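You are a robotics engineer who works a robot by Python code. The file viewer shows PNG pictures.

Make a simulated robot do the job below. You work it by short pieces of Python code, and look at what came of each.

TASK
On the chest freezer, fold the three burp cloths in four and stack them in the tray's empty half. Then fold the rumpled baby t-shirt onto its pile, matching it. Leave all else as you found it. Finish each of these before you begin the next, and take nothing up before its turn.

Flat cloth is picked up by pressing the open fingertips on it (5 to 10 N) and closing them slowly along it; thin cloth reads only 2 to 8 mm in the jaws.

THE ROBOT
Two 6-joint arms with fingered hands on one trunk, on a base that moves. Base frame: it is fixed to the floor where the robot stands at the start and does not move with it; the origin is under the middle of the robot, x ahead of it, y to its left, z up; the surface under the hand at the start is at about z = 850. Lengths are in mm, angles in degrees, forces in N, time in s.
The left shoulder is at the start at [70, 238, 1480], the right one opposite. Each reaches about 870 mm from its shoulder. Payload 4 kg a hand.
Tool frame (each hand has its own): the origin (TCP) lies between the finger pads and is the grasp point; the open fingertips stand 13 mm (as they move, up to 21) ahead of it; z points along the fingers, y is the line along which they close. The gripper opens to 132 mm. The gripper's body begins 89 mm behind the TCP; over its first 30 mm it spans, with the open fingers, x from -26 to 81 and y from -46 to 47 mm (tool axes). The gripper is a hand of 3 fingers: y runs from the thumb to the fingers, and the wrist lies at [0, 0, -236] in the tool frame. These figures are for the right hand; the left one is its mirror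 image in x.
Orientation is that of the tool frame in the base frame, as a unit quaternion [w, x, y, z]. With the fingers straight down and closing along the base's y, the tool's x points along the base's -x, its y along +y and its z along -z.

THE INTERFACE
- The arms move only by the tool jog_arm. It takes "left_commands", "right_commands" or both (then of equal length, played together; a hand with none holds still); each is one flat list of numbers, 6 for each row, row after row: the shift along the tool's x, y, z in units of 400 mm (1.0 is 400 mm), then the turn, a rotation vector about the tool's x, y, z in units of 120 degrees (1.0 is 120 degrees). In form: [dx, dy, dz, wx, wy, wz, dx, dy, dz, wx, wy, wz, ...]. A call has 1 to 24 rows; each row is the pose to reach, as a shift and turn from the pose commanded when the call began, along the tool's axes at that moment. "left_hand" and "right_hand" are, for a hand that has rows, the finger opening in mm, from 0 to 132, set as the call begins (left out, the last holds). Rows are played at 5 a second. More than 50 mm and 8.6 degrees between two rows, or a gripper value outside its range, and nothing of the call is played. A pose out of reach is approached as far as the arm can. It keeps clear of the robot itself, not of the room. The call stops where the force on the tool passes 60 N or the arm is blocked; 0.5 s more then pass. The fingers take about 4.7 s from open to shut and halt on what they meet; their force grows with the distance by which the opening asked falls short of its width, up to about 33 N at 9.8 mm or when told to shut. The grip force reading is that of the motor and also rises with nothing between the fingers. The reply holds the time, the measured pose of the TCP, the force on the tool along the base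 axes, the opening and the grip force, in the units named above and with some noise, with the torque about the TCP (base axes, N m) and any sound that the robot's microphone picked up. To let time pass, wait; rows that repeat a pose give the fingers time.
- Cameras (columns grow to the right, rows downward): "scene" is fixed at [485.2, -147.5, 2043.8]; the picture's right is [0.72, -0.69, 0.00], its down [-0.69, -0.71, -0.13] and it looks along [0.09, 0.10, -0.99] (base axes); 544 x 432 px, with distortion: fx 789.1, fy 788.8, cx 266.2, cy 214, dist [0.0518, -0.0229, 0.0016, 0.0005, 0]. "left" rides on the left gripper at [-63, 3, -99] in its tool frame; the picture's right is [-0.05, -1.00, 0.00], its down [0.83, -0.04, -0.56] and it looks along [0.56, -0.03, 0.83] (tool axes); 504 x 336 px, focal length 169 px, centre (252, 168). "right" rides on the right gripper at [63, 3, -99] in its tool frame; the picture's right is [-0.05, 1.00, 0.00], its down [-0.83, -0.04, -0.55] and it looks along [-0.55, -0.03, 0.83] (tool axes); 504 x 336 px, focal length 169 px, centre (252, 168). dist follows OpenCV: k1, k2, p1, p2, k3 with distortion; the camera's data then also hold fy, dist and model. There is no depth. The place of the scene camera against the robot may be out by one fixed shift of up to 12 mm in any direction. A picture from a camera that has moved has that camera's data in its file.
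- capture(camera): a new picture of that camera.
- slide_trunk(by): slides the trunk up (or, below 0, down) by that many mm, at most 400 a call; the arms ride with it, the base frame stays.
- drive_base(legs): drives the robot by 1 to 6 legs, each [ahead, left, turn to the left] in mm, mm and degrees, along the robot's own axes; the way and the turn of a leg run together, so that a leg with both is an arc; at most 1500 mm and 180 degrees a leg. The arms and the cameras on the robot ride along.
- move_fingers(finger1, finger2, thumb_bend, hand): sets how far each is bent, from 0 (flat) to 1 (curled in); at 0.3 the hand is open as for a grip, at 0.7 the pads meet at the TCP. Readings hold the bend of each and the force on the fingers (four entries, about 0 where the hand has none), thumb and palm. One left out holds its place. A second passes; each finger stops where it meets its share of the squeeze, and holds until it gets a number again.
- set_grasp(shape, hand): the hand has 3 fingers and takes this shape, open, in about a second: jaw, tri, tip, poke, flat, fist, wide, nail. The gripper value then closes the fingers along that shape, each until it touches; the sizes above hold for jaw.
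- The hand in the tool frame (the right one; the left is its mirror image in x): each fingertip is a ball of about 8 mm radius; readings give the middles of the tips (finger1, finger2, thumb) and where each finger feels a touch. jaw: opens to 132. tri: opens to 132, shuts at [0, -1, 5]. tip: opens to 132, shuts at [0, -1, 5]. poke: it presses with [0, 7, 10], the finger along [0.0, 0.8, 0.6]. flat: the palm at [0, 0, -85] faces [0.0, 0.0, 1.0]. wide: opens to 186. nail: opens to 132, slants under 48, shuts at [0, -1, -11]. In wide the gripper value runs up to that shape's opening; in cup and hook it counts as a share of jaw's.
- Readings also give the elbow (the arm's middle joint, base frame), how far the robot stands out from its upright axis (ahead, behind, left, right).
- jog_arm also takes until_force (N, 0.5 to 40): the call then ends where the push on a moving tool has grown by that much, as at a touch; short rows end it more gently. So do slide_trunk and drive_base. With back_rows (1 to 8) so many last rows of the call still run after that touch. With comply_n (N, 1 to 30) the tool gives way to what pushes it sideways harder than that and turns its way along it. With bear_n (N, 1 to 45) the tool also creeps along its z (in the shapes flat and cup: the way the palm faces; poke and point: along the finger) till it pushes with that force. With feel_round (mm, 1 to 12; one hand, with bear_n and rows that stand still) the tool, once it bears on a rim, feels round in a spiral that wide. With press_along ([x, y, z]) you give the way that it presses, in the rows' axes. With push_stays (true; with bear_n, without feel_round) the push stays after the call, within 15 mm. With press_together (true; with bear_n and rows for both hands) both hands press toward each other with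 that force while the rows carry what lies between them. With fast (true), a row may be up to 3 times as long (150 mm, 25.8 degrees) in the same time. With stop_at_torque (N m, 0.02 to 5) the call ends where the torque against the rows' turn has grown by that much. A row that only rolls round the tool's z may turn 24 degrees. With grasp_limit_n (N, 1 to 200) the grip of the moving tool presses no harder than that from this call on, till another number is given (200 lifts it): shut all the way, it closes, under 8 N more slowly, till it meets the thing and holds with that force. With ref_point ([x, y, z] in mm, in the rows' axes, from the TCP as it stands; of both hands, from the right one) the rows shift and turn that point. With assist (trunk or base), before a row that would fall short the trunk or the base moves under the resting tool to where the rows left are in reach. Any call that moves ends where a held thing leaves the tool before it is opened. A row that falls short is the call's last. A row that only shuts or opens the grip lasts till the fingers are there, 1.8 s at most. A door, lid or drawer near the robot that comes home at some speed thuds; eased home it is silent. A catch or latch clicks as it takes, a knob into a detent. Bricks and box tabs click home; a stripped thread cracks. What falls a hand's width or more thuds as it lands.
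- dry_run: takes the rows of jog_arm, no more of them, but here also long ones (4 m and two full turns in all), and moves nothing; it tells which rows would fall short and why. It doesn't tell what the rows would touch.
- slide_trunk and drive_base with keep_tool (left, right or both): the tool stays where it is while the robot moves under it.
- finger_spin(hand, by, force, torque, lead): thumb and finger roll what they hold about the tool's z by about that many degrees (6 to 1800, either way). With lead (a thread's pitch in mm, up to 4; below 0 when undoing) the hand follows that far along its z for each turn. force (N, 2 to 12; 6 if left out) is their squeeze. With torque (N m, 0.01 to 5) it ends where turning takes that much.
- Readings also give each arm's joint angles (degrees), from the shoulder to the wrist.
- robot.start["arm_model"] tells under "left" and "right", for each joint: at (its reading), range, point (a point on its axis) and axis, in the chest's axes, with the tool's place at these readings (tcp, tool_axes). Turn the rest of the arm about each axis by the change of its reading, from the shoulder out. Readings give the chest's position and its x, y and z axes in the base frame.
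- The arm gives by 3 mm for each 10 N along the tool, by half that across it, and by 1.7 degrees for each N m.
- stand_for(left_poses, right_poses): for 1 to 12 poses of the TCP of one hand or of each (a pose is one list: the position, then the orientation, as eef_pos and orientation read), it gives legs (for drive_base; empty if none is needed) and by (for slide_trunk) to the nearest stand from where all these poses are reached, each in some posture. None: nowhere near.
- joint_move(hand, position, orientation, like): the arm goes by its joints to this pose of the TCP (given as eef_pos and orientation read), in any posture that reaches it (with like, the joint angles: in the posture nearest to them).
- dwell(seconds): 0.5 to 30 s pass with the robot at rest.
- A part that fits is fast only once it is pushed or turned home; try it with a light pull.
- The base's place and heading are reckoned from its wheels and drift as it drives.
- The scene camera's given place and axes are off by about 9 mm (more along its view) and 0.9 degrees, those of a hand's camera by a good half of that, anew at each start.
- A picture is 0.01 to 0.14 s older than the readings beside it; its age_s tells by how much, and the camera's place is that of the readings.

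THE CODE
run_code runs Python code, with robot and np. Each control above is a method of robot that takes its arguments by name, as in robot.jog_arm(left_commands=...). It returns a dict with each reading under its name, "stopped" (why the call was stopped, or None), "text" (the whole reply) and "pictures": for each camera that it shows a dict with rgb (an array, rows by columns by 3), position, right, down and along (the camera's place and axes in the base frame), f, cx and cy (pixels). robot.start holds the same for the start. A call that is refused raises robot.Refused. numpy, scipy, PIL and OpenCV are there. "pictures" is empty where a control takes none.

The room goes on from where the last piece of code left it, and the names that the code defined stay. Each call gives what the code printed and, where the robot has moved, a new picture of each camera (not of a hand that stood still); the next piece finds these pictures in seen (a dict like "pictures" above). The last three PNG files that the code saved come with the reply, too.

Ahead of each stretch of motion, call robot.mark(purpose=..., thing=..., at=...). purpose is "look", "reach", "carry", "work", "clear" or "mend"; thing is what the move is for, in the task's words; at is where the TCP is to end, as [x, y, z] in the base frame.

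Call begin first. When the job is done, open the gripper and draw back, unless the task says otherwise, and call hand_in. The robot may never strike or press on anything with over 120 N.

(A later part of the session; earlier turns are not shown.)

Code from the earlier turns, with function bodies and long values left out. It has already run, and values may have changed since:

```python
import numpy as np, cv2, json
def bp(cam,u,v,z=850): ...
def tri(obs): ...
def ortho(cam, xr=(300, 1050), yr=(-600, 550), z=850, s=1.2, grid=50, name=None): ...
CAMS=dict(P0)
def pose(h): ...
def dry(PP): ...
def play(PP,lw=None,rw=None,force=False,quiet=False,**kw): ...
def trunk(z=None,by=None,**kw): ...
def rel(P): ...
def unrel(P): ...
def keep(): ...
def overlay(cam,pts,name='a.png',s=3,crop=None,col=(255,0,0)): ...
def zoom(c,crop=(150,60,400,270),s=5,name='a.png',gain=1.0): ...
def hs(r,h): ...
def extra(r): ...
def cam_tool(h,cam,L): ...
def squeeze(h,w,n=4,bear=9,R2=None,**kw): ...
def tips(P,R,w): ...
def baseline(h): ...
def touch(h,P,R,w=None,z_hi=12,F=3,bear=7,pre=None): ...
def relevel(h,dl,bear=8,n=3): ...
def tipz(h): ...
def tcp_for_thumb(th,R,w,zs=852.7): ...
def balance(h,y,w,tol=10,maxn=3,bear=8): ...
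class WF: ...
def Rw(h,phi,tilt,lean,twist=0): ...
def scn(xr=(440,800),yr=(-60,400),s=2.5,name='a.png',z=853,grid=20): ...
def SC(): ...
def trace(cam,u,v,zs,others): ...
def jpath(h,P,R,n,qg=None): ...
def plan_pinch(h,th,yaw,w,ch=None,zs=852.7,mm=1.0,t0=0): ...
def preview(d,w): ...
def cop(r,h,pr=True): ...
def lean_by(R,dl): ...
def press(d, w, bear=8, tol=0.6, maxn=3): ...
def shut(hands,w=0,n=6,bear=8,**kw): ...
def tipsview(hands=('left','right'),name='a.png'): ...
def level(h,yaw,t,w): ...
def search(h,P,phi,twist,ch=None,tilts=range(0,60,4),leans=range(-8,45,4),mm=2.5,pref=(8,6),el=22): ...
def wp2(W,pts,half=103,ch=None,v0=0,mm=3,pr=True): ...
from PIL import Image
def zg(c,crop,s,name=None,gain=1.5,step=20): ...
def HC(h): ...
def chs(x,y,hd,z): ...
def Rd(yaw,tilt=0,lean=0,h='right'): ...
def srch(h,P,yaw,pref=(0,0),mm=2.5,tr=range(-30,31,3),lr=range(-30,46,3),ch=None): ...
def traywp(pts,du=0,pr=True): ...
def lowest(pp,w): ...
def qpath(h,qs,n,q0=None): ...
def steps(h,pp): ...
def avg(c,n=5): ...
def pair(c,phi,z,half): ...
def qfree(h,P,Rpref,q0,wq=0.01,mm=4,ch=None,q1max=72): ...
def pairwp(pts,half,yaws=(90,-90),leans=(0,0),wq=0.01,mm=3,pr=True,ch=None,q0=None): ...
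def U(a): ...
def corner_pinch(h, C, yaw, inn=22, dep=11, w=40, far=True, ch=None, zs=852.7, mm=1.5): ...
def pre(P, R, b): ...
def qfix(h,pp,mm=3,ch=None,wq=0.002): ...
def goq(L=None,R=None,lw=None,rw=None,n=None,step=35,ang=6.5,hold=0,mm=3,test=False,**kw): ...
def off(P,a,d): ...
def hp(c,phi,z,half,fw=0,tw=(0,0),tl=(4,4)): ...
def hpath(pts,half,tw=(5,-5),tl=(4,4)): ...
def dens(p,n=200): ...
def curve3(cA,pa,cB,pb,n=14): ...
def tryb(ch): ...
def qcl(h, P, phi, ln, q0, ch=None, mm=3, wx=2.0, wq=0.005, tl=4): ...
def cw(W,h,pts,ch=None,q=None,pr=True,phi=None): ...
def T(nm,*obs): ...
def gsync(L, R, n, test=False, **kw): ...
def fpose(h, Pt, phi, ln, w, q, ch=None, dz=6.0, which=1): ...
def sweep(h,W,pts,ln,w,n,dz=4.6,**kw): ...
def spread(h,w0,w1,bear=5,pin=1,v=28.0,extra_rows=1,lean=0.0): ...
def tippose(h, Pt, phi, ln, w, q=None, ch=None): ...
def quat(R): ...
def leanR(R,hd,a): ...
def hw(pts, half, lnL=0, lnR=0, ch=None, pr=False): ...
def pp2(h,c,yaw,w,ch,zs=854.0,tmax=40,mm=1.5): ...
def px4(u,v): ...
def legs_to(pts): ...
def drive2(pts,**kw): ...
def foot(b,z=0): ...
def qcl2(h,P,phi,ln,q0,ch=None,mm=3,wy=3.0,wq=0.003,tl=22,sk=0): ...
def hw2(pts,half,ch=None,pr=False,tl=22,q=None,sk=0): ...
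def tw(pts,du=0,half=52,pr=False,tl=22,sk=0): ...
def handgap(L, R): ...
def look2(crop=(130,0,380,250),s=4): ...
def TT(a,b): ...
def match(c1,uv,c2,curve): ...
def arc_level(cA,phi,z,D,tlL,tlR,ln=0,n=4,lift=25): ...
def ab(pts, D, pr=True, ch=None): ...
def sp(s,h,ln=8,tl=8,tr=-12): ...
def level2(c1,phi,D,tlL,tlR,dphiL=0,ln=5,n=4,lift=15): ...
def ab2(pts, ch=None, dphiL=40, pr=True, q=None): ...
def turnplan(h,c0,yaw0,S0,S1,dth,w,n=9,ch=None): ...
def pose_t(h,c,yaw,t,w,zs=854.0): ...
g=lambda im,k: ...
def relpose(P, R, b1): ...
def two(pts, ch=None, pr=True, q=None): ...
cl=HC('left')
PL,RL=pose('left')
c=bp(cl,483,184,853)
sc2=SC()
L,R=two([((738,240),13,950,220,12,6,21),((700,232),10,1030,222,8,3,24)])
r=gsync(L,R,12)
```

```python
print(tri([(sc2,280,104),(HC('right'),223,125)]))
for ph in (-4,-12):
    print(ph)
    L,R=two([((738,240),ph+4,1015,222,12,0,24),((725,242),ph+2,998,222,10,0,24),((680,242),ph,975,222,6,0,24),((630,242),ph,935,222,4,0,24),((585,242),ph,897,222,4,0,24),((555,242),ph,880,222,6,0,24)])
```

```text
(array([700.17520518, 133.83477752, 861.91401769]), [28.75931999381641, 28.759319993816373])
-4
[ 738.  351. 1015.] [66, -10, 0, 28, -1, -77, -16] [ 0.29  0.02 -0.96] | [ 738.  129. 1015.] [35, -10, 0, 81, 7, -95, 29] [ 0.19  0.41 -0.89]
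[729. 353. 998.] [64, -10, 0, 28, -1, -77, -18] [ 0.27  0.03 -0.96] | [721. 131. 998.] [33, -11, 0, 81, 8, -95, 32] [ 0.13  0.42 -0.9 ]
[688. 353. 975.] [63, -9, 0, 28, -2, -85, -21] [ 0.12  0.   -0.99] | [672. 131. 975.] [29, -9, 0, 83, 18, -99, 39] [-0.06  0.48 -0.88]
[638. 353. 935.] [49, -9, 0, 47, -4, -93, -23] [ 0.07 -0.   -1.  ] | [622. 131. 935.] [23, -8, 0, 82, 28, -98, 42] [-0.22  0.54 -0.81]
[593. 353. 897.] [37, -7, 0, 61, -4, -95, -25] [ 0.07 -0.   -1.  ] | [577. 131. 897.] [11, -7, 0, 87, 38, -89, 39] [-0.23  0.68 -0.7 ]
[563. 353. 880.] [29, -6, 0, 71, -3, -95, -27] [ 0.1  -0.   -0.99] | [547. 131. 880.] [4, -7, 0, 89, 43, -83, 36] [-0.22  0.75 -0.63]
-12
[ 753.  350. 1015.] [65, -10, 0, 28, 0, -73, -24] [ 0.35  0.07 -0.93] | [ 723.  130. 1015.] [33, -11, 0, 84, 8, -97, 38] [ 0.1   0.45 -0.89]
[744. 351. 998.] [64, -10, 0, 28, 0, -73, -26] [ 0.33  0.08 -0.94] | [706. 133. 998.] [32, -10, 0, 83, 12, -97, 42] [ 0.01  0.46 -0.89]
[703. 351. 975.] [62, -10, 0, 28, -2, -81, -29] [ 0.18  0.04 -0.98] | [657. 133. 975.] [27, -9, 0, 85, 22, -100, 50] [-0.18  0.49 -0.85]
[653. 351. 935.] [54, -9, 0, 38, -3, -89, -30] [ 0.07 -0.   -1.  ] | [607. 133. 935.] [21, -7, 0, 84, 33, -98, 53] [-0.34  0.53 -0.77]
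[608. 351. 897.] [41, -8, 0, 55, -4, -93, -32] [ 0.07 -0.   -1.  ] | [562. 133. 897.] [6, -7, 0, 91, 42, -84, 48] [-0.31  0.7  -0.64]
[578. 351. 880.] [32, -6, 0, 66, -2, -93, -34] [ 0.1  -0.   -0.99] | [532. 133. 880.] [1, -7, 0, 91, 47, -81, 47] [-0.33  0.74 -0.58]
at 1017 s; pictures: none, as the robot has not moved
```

```python
robot.mark(purpose='work',thing='pink burp cloth',at=[575.,242.,882.])
L,R=two([((750,241),1,1032,222,13,0,24)],pr=False)
r=gsync(L,R,6,quiet=True)
L,R=two([((742,242),0,1016,222,11,0,24),((705,242),-2,998,222,8,0,24),((665,242),-4,968,222,5,0,24)],pr=False)
r=gsync(L,R,11); hs(r,'left'); hs(r,'right')
look2((100,0,420,240),3)
avg('scene',4); Image.fromarray(zg(CAMS['scene'],(100,0,380,170),6,None,1.3,10)).save('b.png')
```

```text
dist [222, 222, 222, 222, 222, 222] (np.float64(14.0), np.float64(2.9)) (np.float64(7.0), np.float64(2.1)) low 1017 1014
dist [223, 222, 222, 222, 222, 222, 222, 222, 222, 222, 222] (np.float64(11.6), np.float64(2.3)) (np.float64(13.6), np.float64(2.8)) low 955 948
NOTE ["left joints allow a turn about the tool's z of: [150.0, -190.0]", "right joints allow a turn about the tool's z of: [130.0, -210.0]"]
t 1023.2 stopped None
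  left [673.1, 352.5, 967.7] F [0.3, 0.0, 0.2] w 5.9 gf 15.4 q [58.7, -9.7, 0.0, 35.1, -3.4, -89.6, -21.5]
  right [657.8, 131.1, 967.6] F [-0.1, 1.0, -0.3] w 0.0 gf 6.8 q [26.9, -8.8, 0.0, 85.3, 20.9, -100.5, 40.4]
left [673.1, 352.5, 967.7] F [0.3, 0.0, 0.2] w 5.9 gf 15.4 ff [0.0, 0.0, 0.0, 0.1, 0.0, 0.0] tips [[-11.9, 7.2, 2.7], [12.1, 7.4, 2.9], [0.3, -5.7, 0.6]] touch None
right [657.8, 131.1, 967.6] F [-0.1, 1.0, -0.3] w 0.0 gf 6.8 ff [0.0, 0.0, 0.0, 0.0, 0.1, 0.0] tips [[12.1, 3.0, 4.2], [-11.9, 10.8, 5.8], [0.8, -1.0, 1.9]] touch None
at 1023 s; pictures: scene, right, left, a.png, b.png
```

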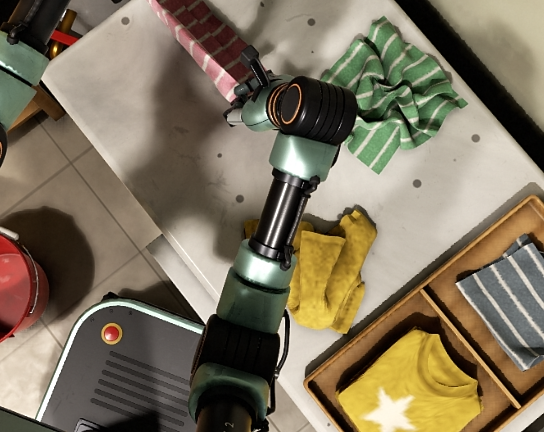

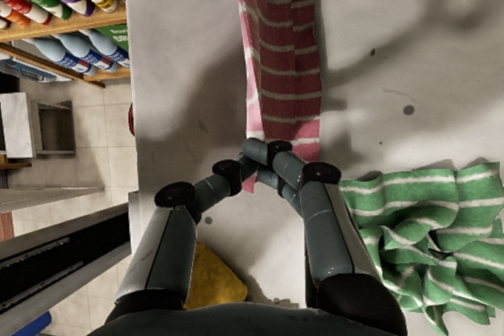

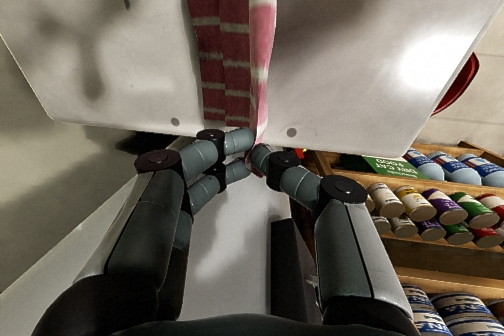

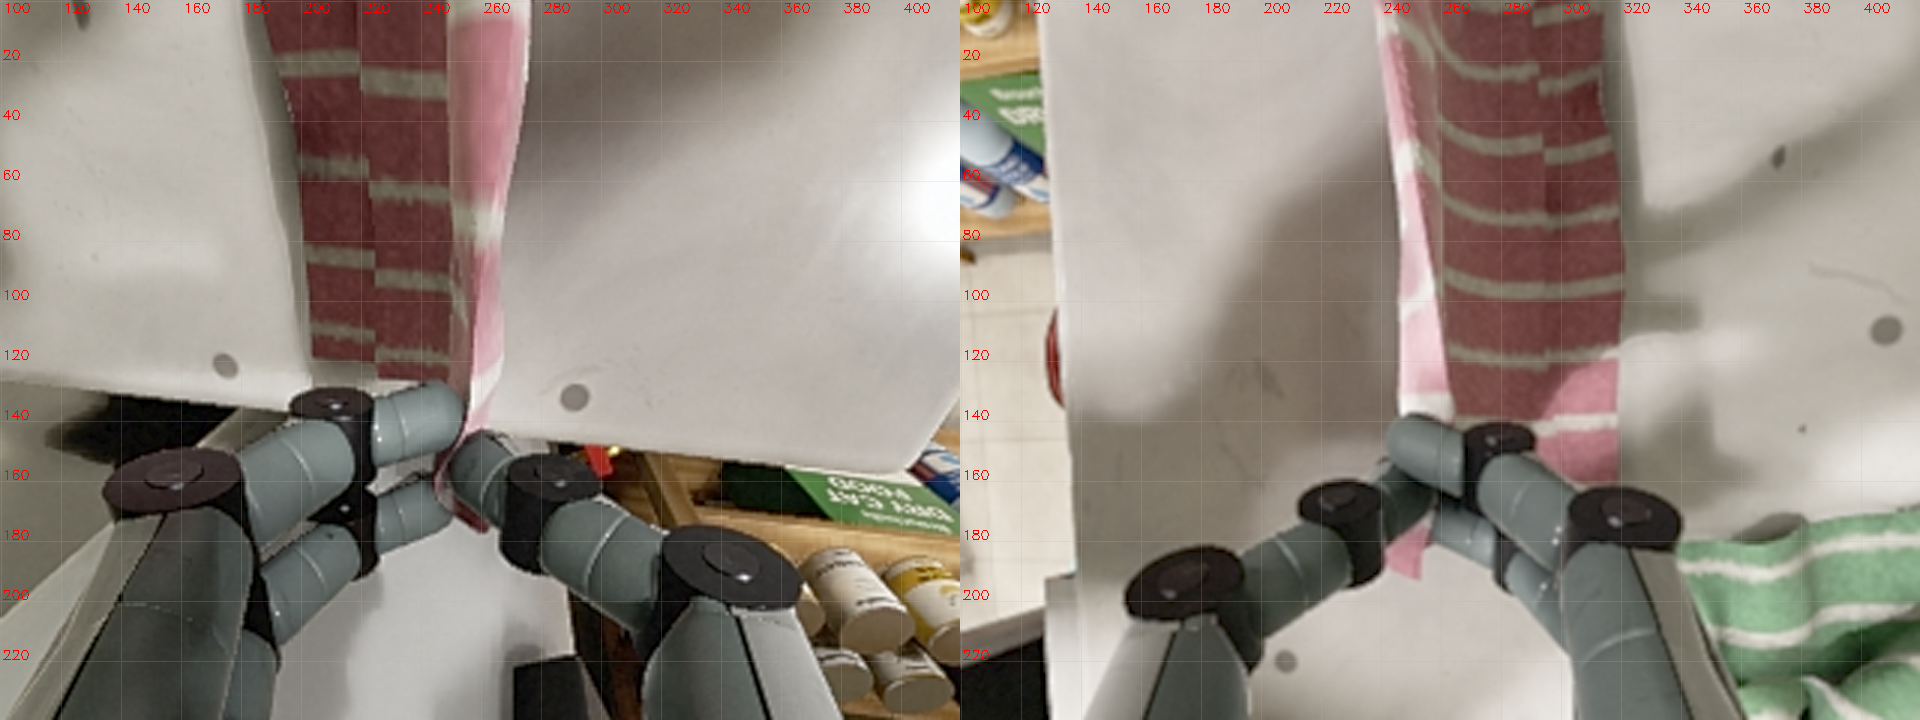

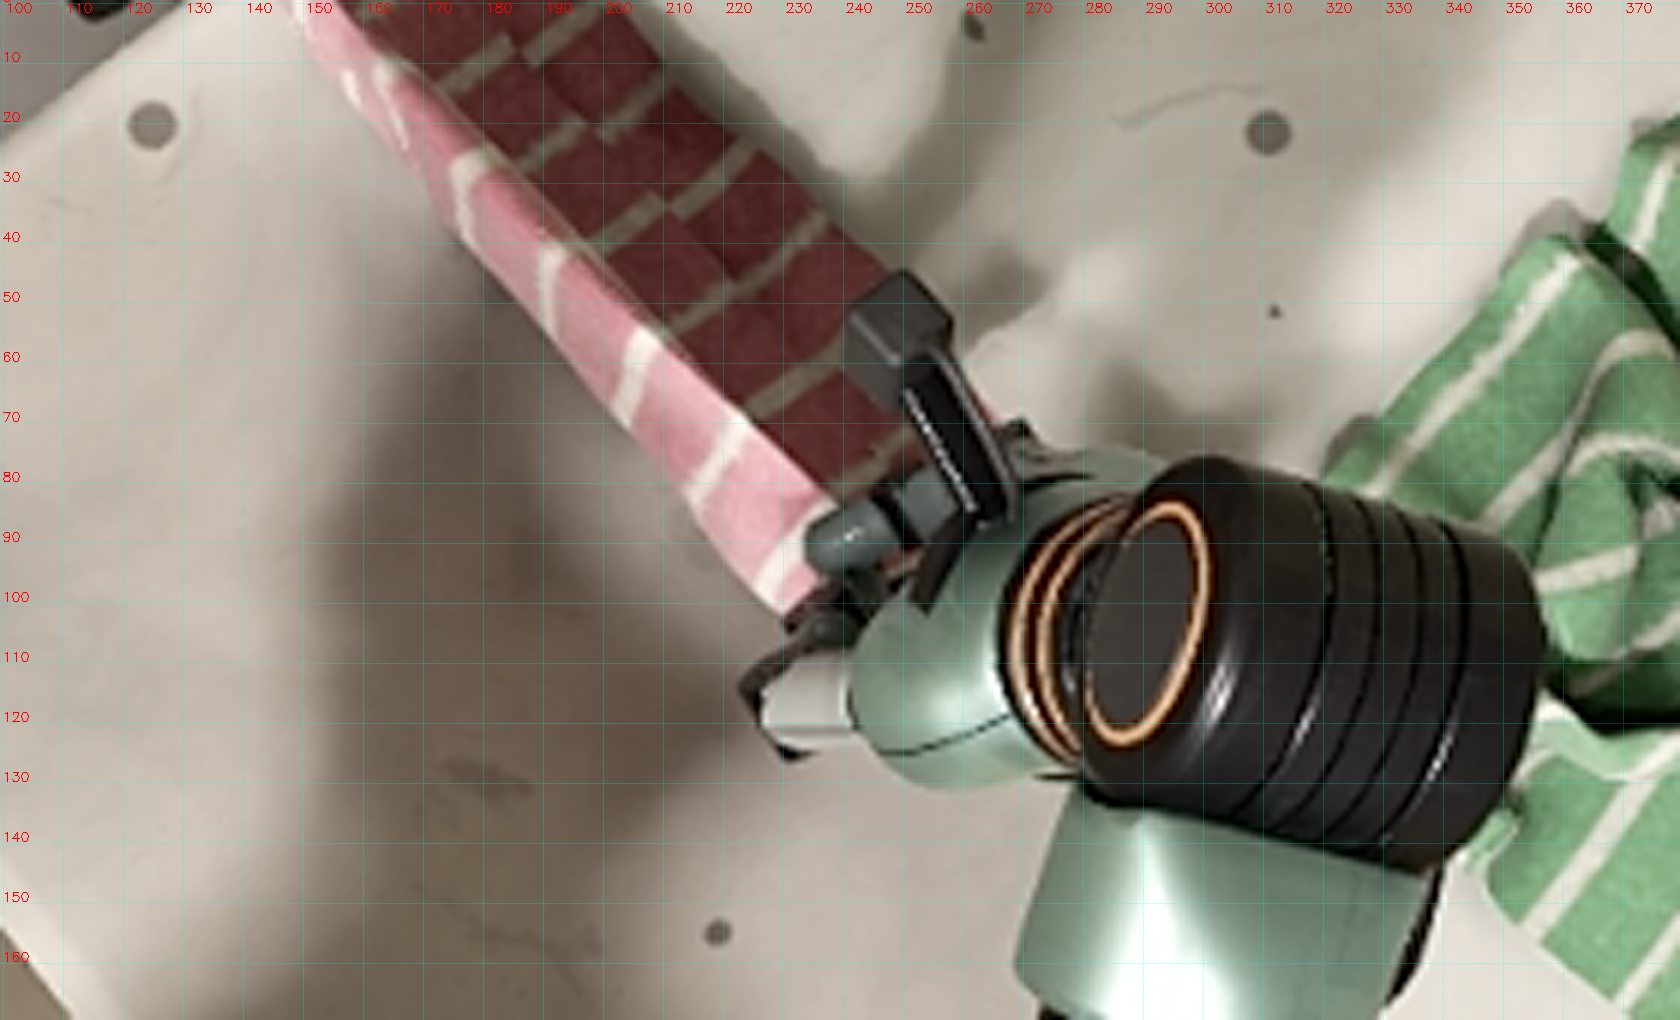

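```python
cl,cr=HC('left'),HC('right')
for nm,c,pts in [('L low',cl,[(203,119),(200,86),(190,20)]),('L top',cl,[(225,126),(224,90),(219,24)]),('R low',cr,[(318,140),(320,95),(314,28)]),('R top',cr,[(294,141),(294,96),(292,26)]),('S low',sc2,[(210,13),(225,25),(237,35)]),('S top',sc2,[(198,21),(211,34),(222,48)])]:
    print(nm,[bp(c,*uv,855).round()[:2].tolist() for uv in pts])
```

```text
L low [[750.0, 364.0], [746.0, 324.0], [744.0, 263.0]]
L top [[721.0, 374.0], [717.0, 328.0], [715.0, 267.0]]
R low [[730.0, 149.0], [737.0, 204.0], [737.0, 284.0]]
R top [[700.0, 151.0], [706.0, 208.0], [712.0, 292.0]]
S low [[735.0, 290.0], [738.0, 259.0], [741.0, 235.0]]
S top [[712.0, 293.0], [713.0, 264.0], [709.0, 236.0]]
at 1023 s; pictures: none, as the robot has not moved
```

```python
robot.mark(purpose='mend',thing='pink burp cloth',at=[738.,242.,1000.])
L,R=two([((672,242),-3,992,222,6,0,24),((695,242),-3,1001,222,8,0,24),((736,242),-3,1000,222,11,0,24)],pr=False)
r=gsync(L,R,11); hs(r,'left'); hs(r,'right')
look2((100,0,420,240),3)
avg('scene',4); Image.fromarray(zg(CAMS['scene'],(130,0,340,120),8,None,1.3,10)).save('b.png')
```

```text
dist [222, 222, 222, 222, 222, 222, 222, 222, 222, 222, 222] (np.float64(11.4), np.float64(2.6)) (np.float64(11.0), np.float64(2.3)) low 961 954
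NOTE ["left joints allow a turn about the tool's z of: [150.0, -190.0]", "right joints allow a turn about the tool's z of: [140.0, -200.0]"]
t 1026.0 stopped None
  left [742.0, 352.7, 1001.4] F [0.1, 0.1, 0.1] w 5.9 gf 15.0 q [61.9, -10.8, 0.0, 32.7, -1.4, -75.9, -19.4]
  right [729.9, 130.8, 1000.6] F [-0.5, 0.9, -0.5] w 0.0 gf 7.4 q [33.1, -10.5, 0.0, 82.7, 6.9, -94.8, 32.0]
left [742.0, 352.7, 1001.4] F [0.1, 0.1, 0.1] w 5.9 gf 15.0 ff [0.0, 0.1, 0.1, 0.0, 0.1, 0.1] tips [[-11.9, 7.2, 2.7], [12.1, 7.4, 2.9], [0.3, -5.7, 0.6]] touch None
right [729.9, 130.8, 1000.6] F [-0.5, 0.9, -0.5] w 0.0 gf 7.4 ff [0.1, 0.0, 0.0, 0.0, 0.1, 0.1] tips [[12.1, 3.0, 4.2], [-11.9, 10.8, 5.8], [0.8, -1.0, 1.9]] touch None
at 1027 s; pictures: scene, right, left, a.png, b.png
```

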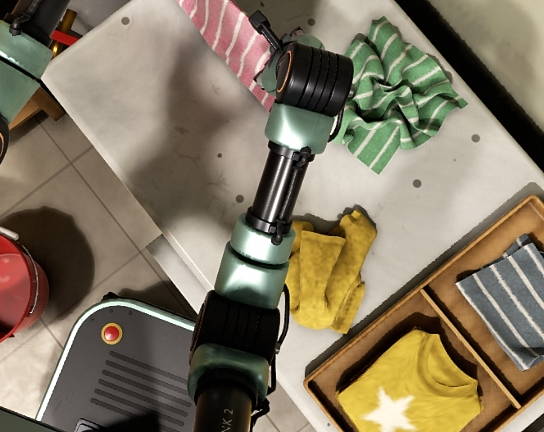

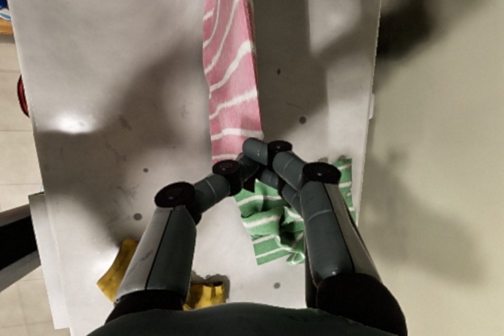

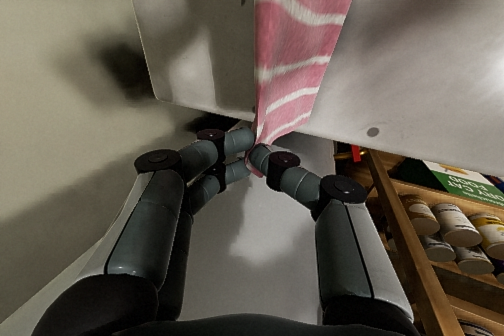

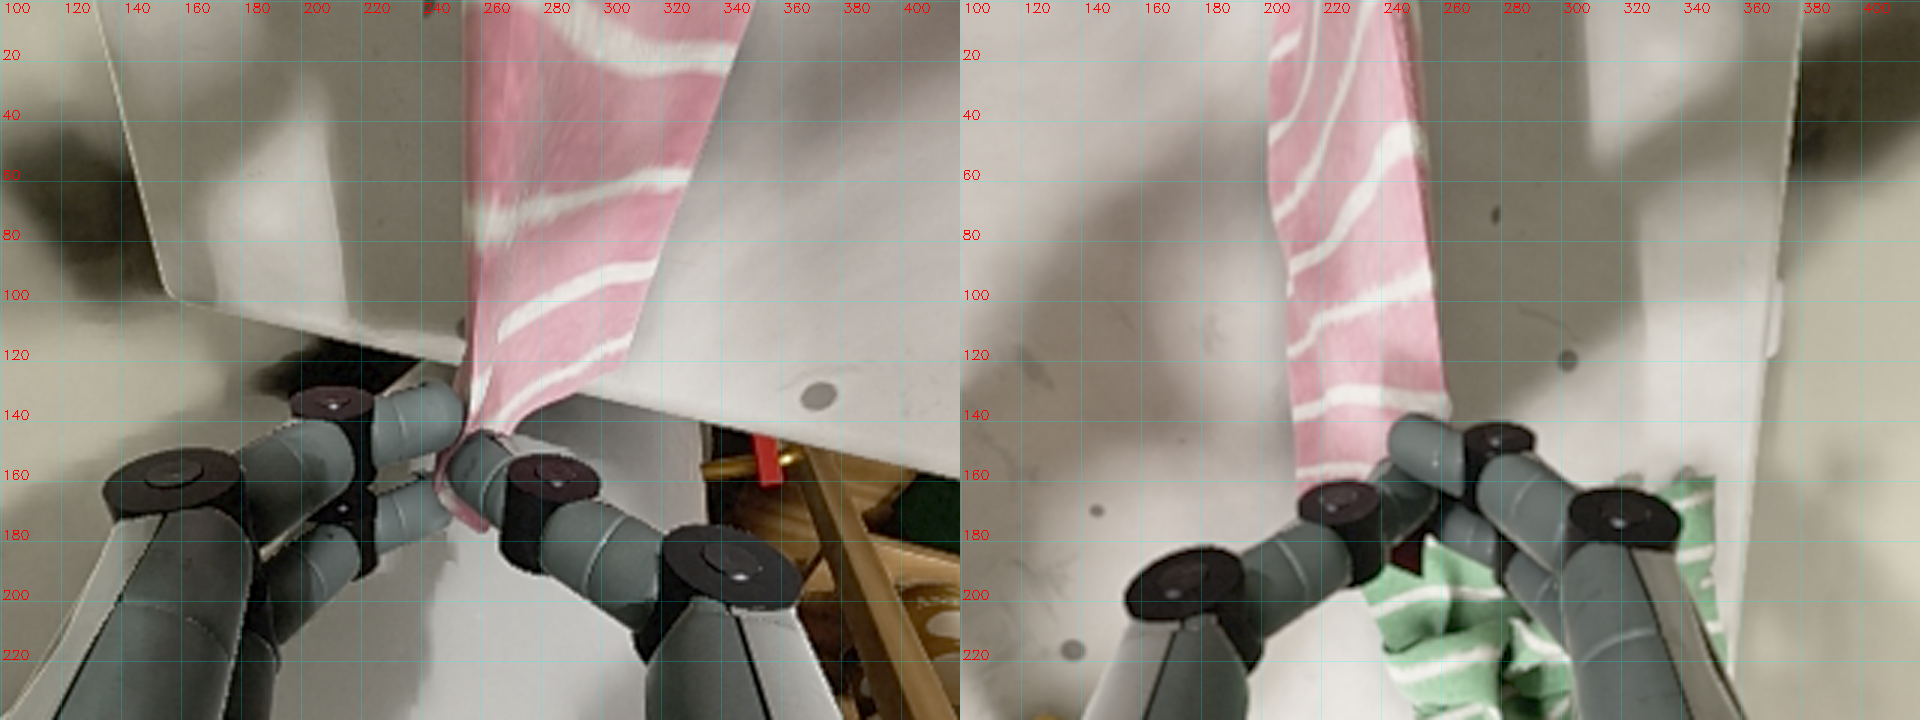

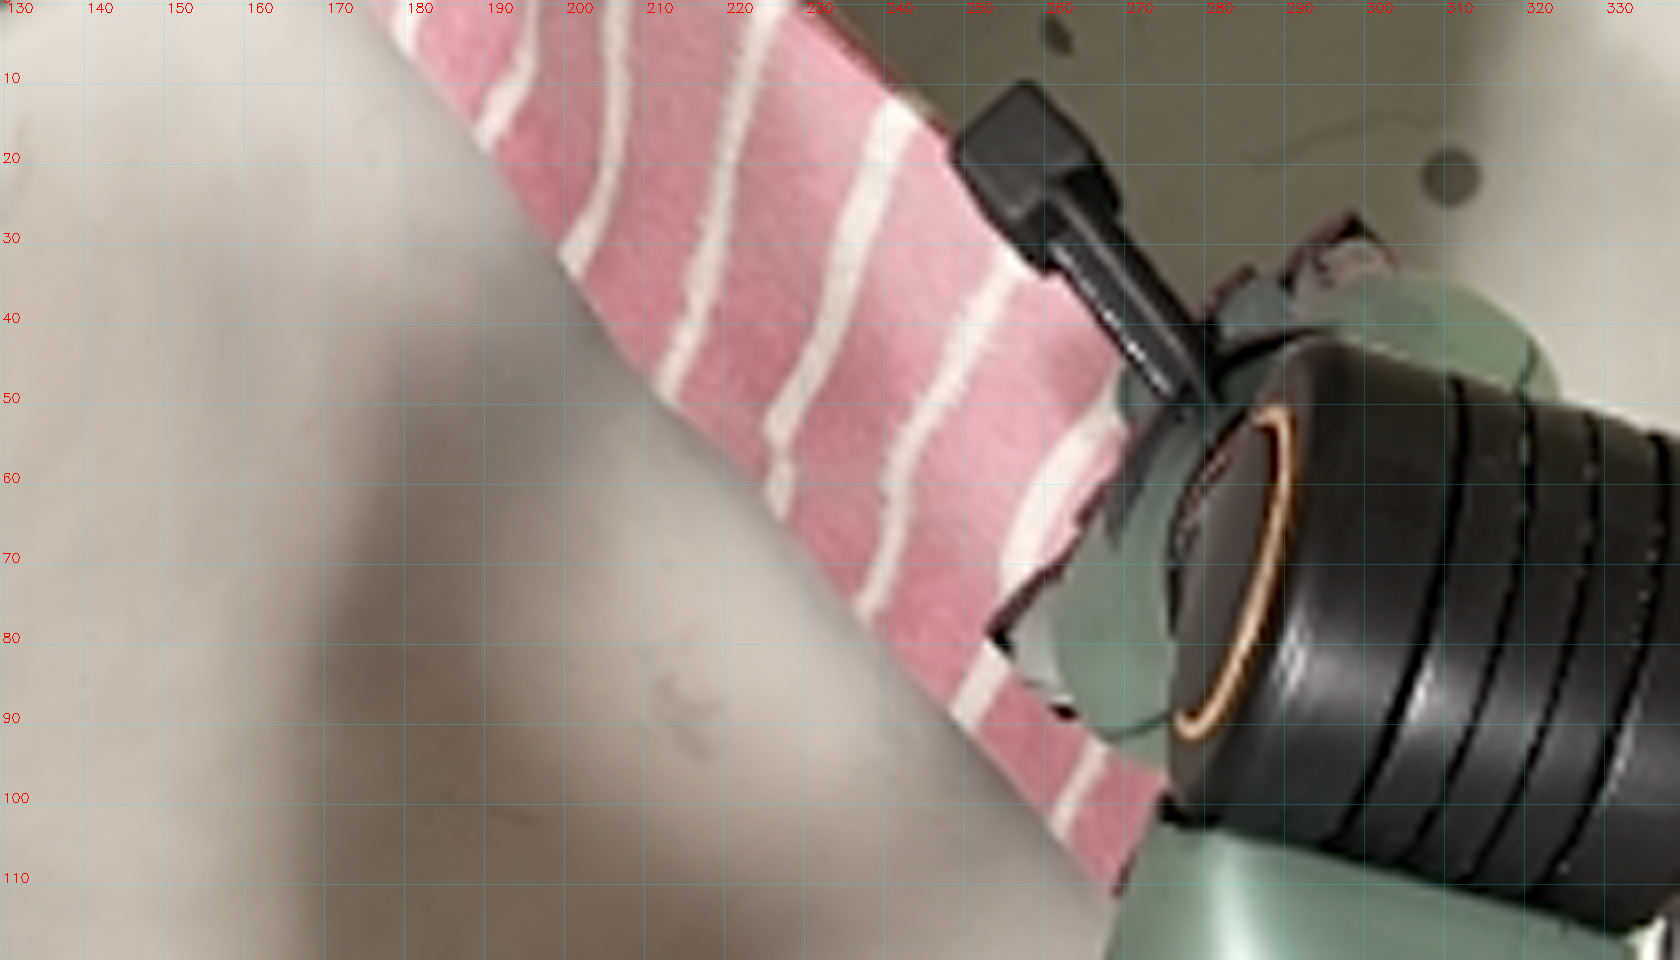

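```python
robot.mark(purpose='work',thing='pink burp cloth',at=[600.,242.,882.])
L,R=two([((731,242),-3,991,222,10,0,24),((712,242),-3,972,222,8,0,24),((680,242),-4,944,222,5,0,24)],pr=False)
r=gsync(L,R,10); hs(r,'left'); hs(r,'right')
look2((100,0,420,240),3)
avg('scene',4); Image.fromarray(zg(CAMS['scene'],(130,0,340,120),8,None,1.3,10)).save('b.png')
```

```text
dist [222, 222, 222, 222, 222, 222, 222, 222, 222, 222] (np.float64(10.1), np.float64(1.4)) (np.float64(10.4), np.float64(2.0)) low 930 925
NOTE ["left joints allow a turn about the tool's z of: [150.0, -190.0]", "right joints allow a turn about the tool's z of: [130.0, -210.0]"]
t 1029.5 stopped None
  left [687.4, 352.3, 943.3] F [0.8, -0.1, 0.1] w 5.9 gf 14.9 q [58.6, -9.9, 0.0, 30.6, -3.5, -81.1, -20.9]
  right [672.4, 131.9, 943.6] F [0.0, 0.9, -0.7] w 0.0 gf 7.0 q [27.0, -9.0, 0.0, 81.3, 17.6, -95.4, 37.2]
left [687.4, 352.3, 943.3] F [0.8, -0.1, 0.1] w 5.9 gf 14.9 ff [0.0, 0.0, 0.0, 0.0, 0.1, 0.0] tips [[-11.9, 7.2, 2.7], [12.1, 7.4, 2.9], [0.3, -5.7, 0.6]] touch None
right [672.4, 131.9, 943.6] F [0.0, 0.9, -0.7] w 0.0 gf 7.0 ff [0.0, 0.1, 0.0, 0.0, 0.1, 0.0] tips [[12.1, 3.0, 4.2], [-11.9, 10.8, 5.8], [0.8, -1.0, 1.9]] touch None
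at 1030 s; pictures: scene, right, left, a.png, b.png
```

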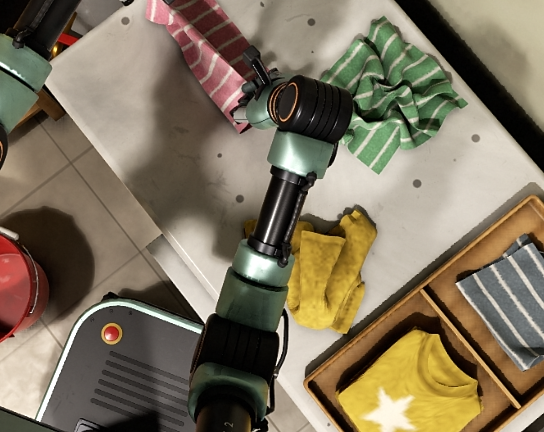

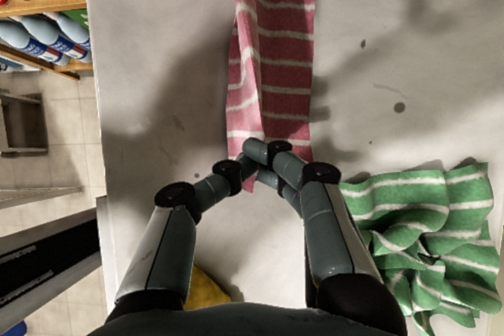

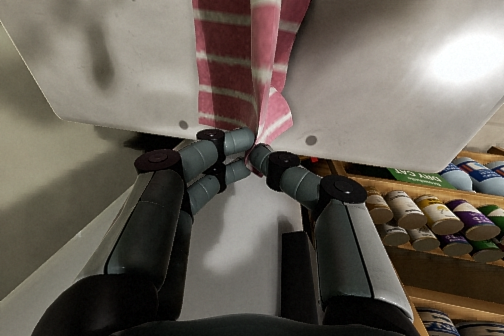

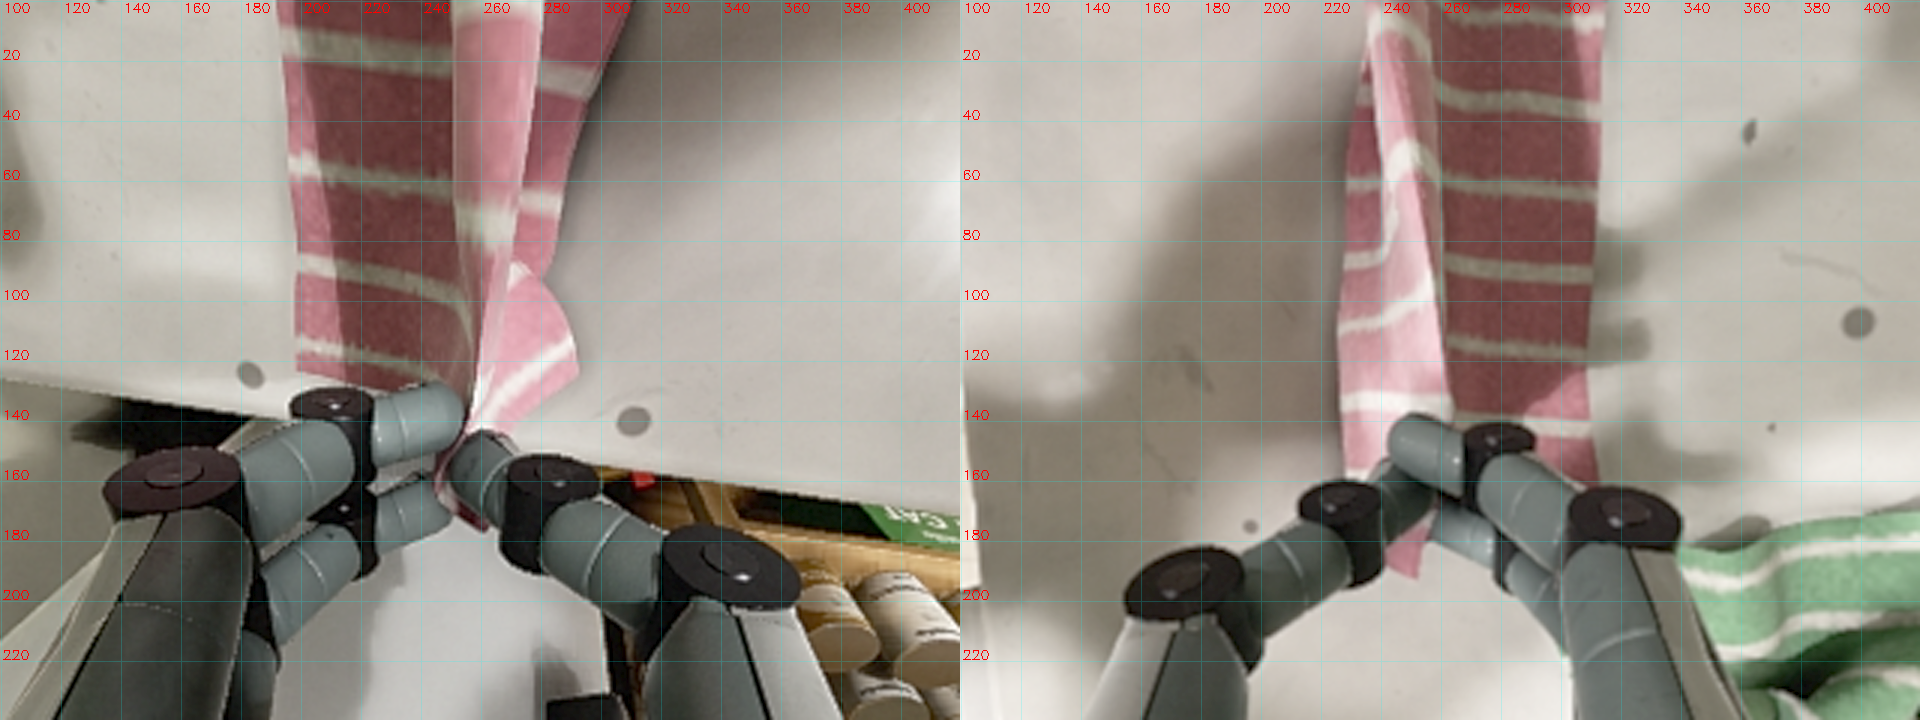

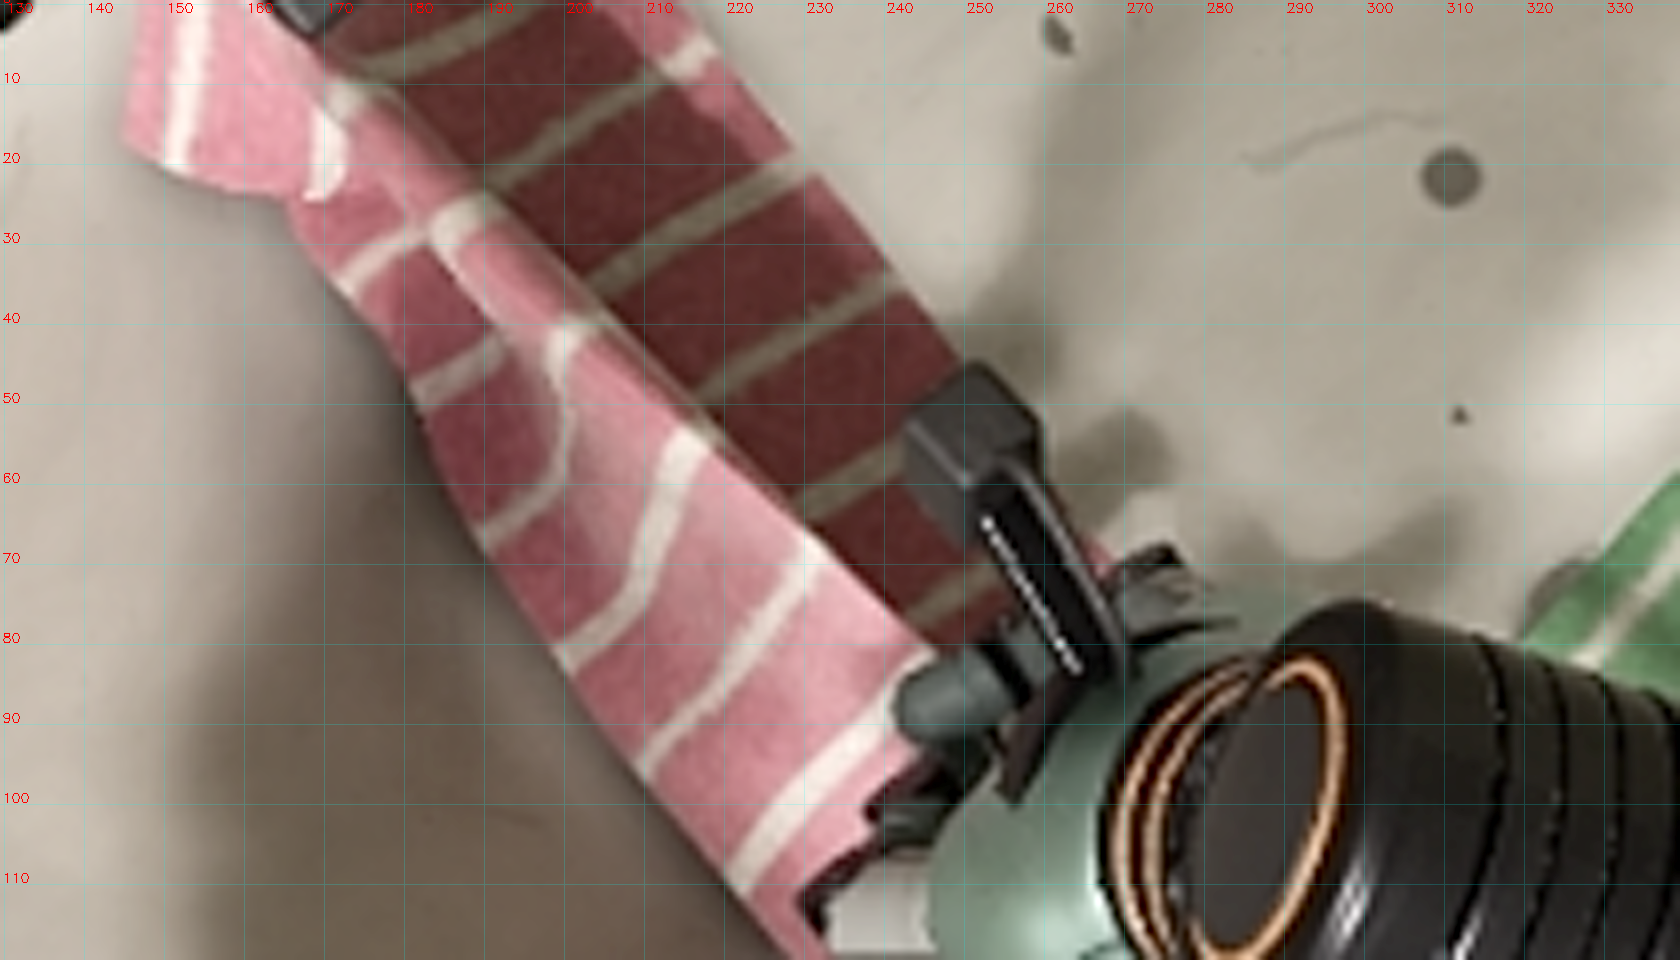

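```python
cl,cr=HC('left'),HC('right')
for nm,c,pts in [('L top',cl,[(198,123),(198,88),(194,16)]),('R top',cr,[(309,142),(311,90),(313,36)]),('S top',sc2,[(217,5),(230,20),(241,34)])]:
    print(nm,[bp(c,*uv,856).round()[:2].tolist() for uv in pts])
for a,b in [((291,114),(151,21)),((286,68),(172,35)),((296,27),(182,50))]:
    print(tri([(cl,*a),(sc2,*b)]))
for a,b in [((228,135),(222,111)),((226,110),(210,97)),((227,88),(200,83)),((228,61),(190,68))]:
    print(tri([(cr,*a),(sc2,*b)]))
```

```text
L top [[769.0, 364.0], [760.0, 324.0], [751.0, 265.0]]
R top [[734.0, 145.0], [741.0, 202.0], [748.0, 259.0]]
S top [[752.0, 291.0], [749.0, 259.0], [746.0, 231.0]]
(array([659.24139941, 347.87425021, 852.99575507]), [2.622094467475942, 2.6220944674756375])
(array([667.93022196, 306.09864377, 852.0647387 ]), [0.08021526370368484, 0.08021526370399121])
(array([662.05759888, 275.81046721, 856.70954247]), [0.26375010669640203, 0.2637501066964625])
(array([639.79491669, 164.16189071, 852.11335096]), [1.0565808350309709, 1.0565808350308739])
(array([641.65737828, 192.85586653, 855.40172029]), [1.4290187445858418, 1.4290187445857367])
(array([645.99018766, 218.90087304, 855.02302902]), [0.43163202624484687, 0.43163202624498814])
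(array([651.26808831, 246.61393984, 858.04200072]), [0.9182356181043635, 0.9182356181044807])
at 1030 s; pictures: none, as the robot has not moved
```

```python
L,R=two([((648,242),-4,913,222,4,0,24),((622,242),-4,892,222,6,0,24),((606,242),-4,884,222,10,0,24)],pr=True)
r=gsync(L,R,10); hs(r,'left'); hs(r,'right')
look2((100,0,420,240),3)
avg('scene',4); Image.fromarray(zg(CAMS['scene'],(100,0,330,150),7,None,1.3,10)).save('b.png')
```

```text
[656. 353. 913.] [56, -9, 0, 31, -3, -83, -22] [ 0.07 -0.   -1.  ] | [640. 131. 913.] [24, -8, 0, 78, 24, -94, 38] [-0.16  0.51 -0.84]
[630. 353. 892.] [44, -8, 0, 47, -3, -87, -24] [ 0.1  -0.   -0.99] | [614. 131. 892.] [20, -7, 0, 78, 30, -92, 39] [-0.23  0.56 -0.8 ]
[614. 353. 884.] [36, -7, 0, 59, -1, -87, -25] [ 0.17 -0.   -0.99] | [598. 131. 884.] [11, -7, 0, 86, 35, -83, 34] [-0.14  0.68 -0.72]
dist [221, 221, 222, 222, 222, 222, 222, 222, 222, 222] (np.float64(11.9), np.float64(1.9)) (np.float64(12.0), np.float64(4.8)) low 870 862
NOTE ["left joints allow a turn about the tool's z of: [140.0, -190.0]", "right joints allow a turn about the tool's z of: [130.0, -200.0]"]
t 1032.8 stopped None
  left [613.2, 352.8, 884.5] F [0.3, -0.2, 0.5] w 5.9 gf 14.8 q [36.2, -7.2, 0.0, 60.3, -1.3, -87.7, -25.4]
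  right [597.8, 131.1, 884.6] F [0.0, 1.2, -0.3] w 0.0 gf 6.5 q [10.7, -6.2, 0.0, 86.8, 35.9, -83.2, 34.5]
left [613.2, 352.8, 884.5] F [0.3, -0.2, 0.5] w 5.9 gf 14.8 ff [0.0, 0.0, 0.0, 0.0, 0.0, 0.0] tips [[-11.9, 7.2, 2.7], [12.1, 7.4, 2.9], [0.3, -5.7, 0.6]] touch None
right [597.8, 131.1, 884.6] F [0.0, 1.2, -0.3] w 0.0 gf 6.5 ff [0.0, 0.0, 0.0, 0.0, 0.0, 0.0] tips [[12.1, 3.0, 4.2], [-11.9, 10.8, 5.8], [-0.4, -1.9, 3.1]] touch None
at 1033 s; pictures: scene, right, left, a.png, b.png
```

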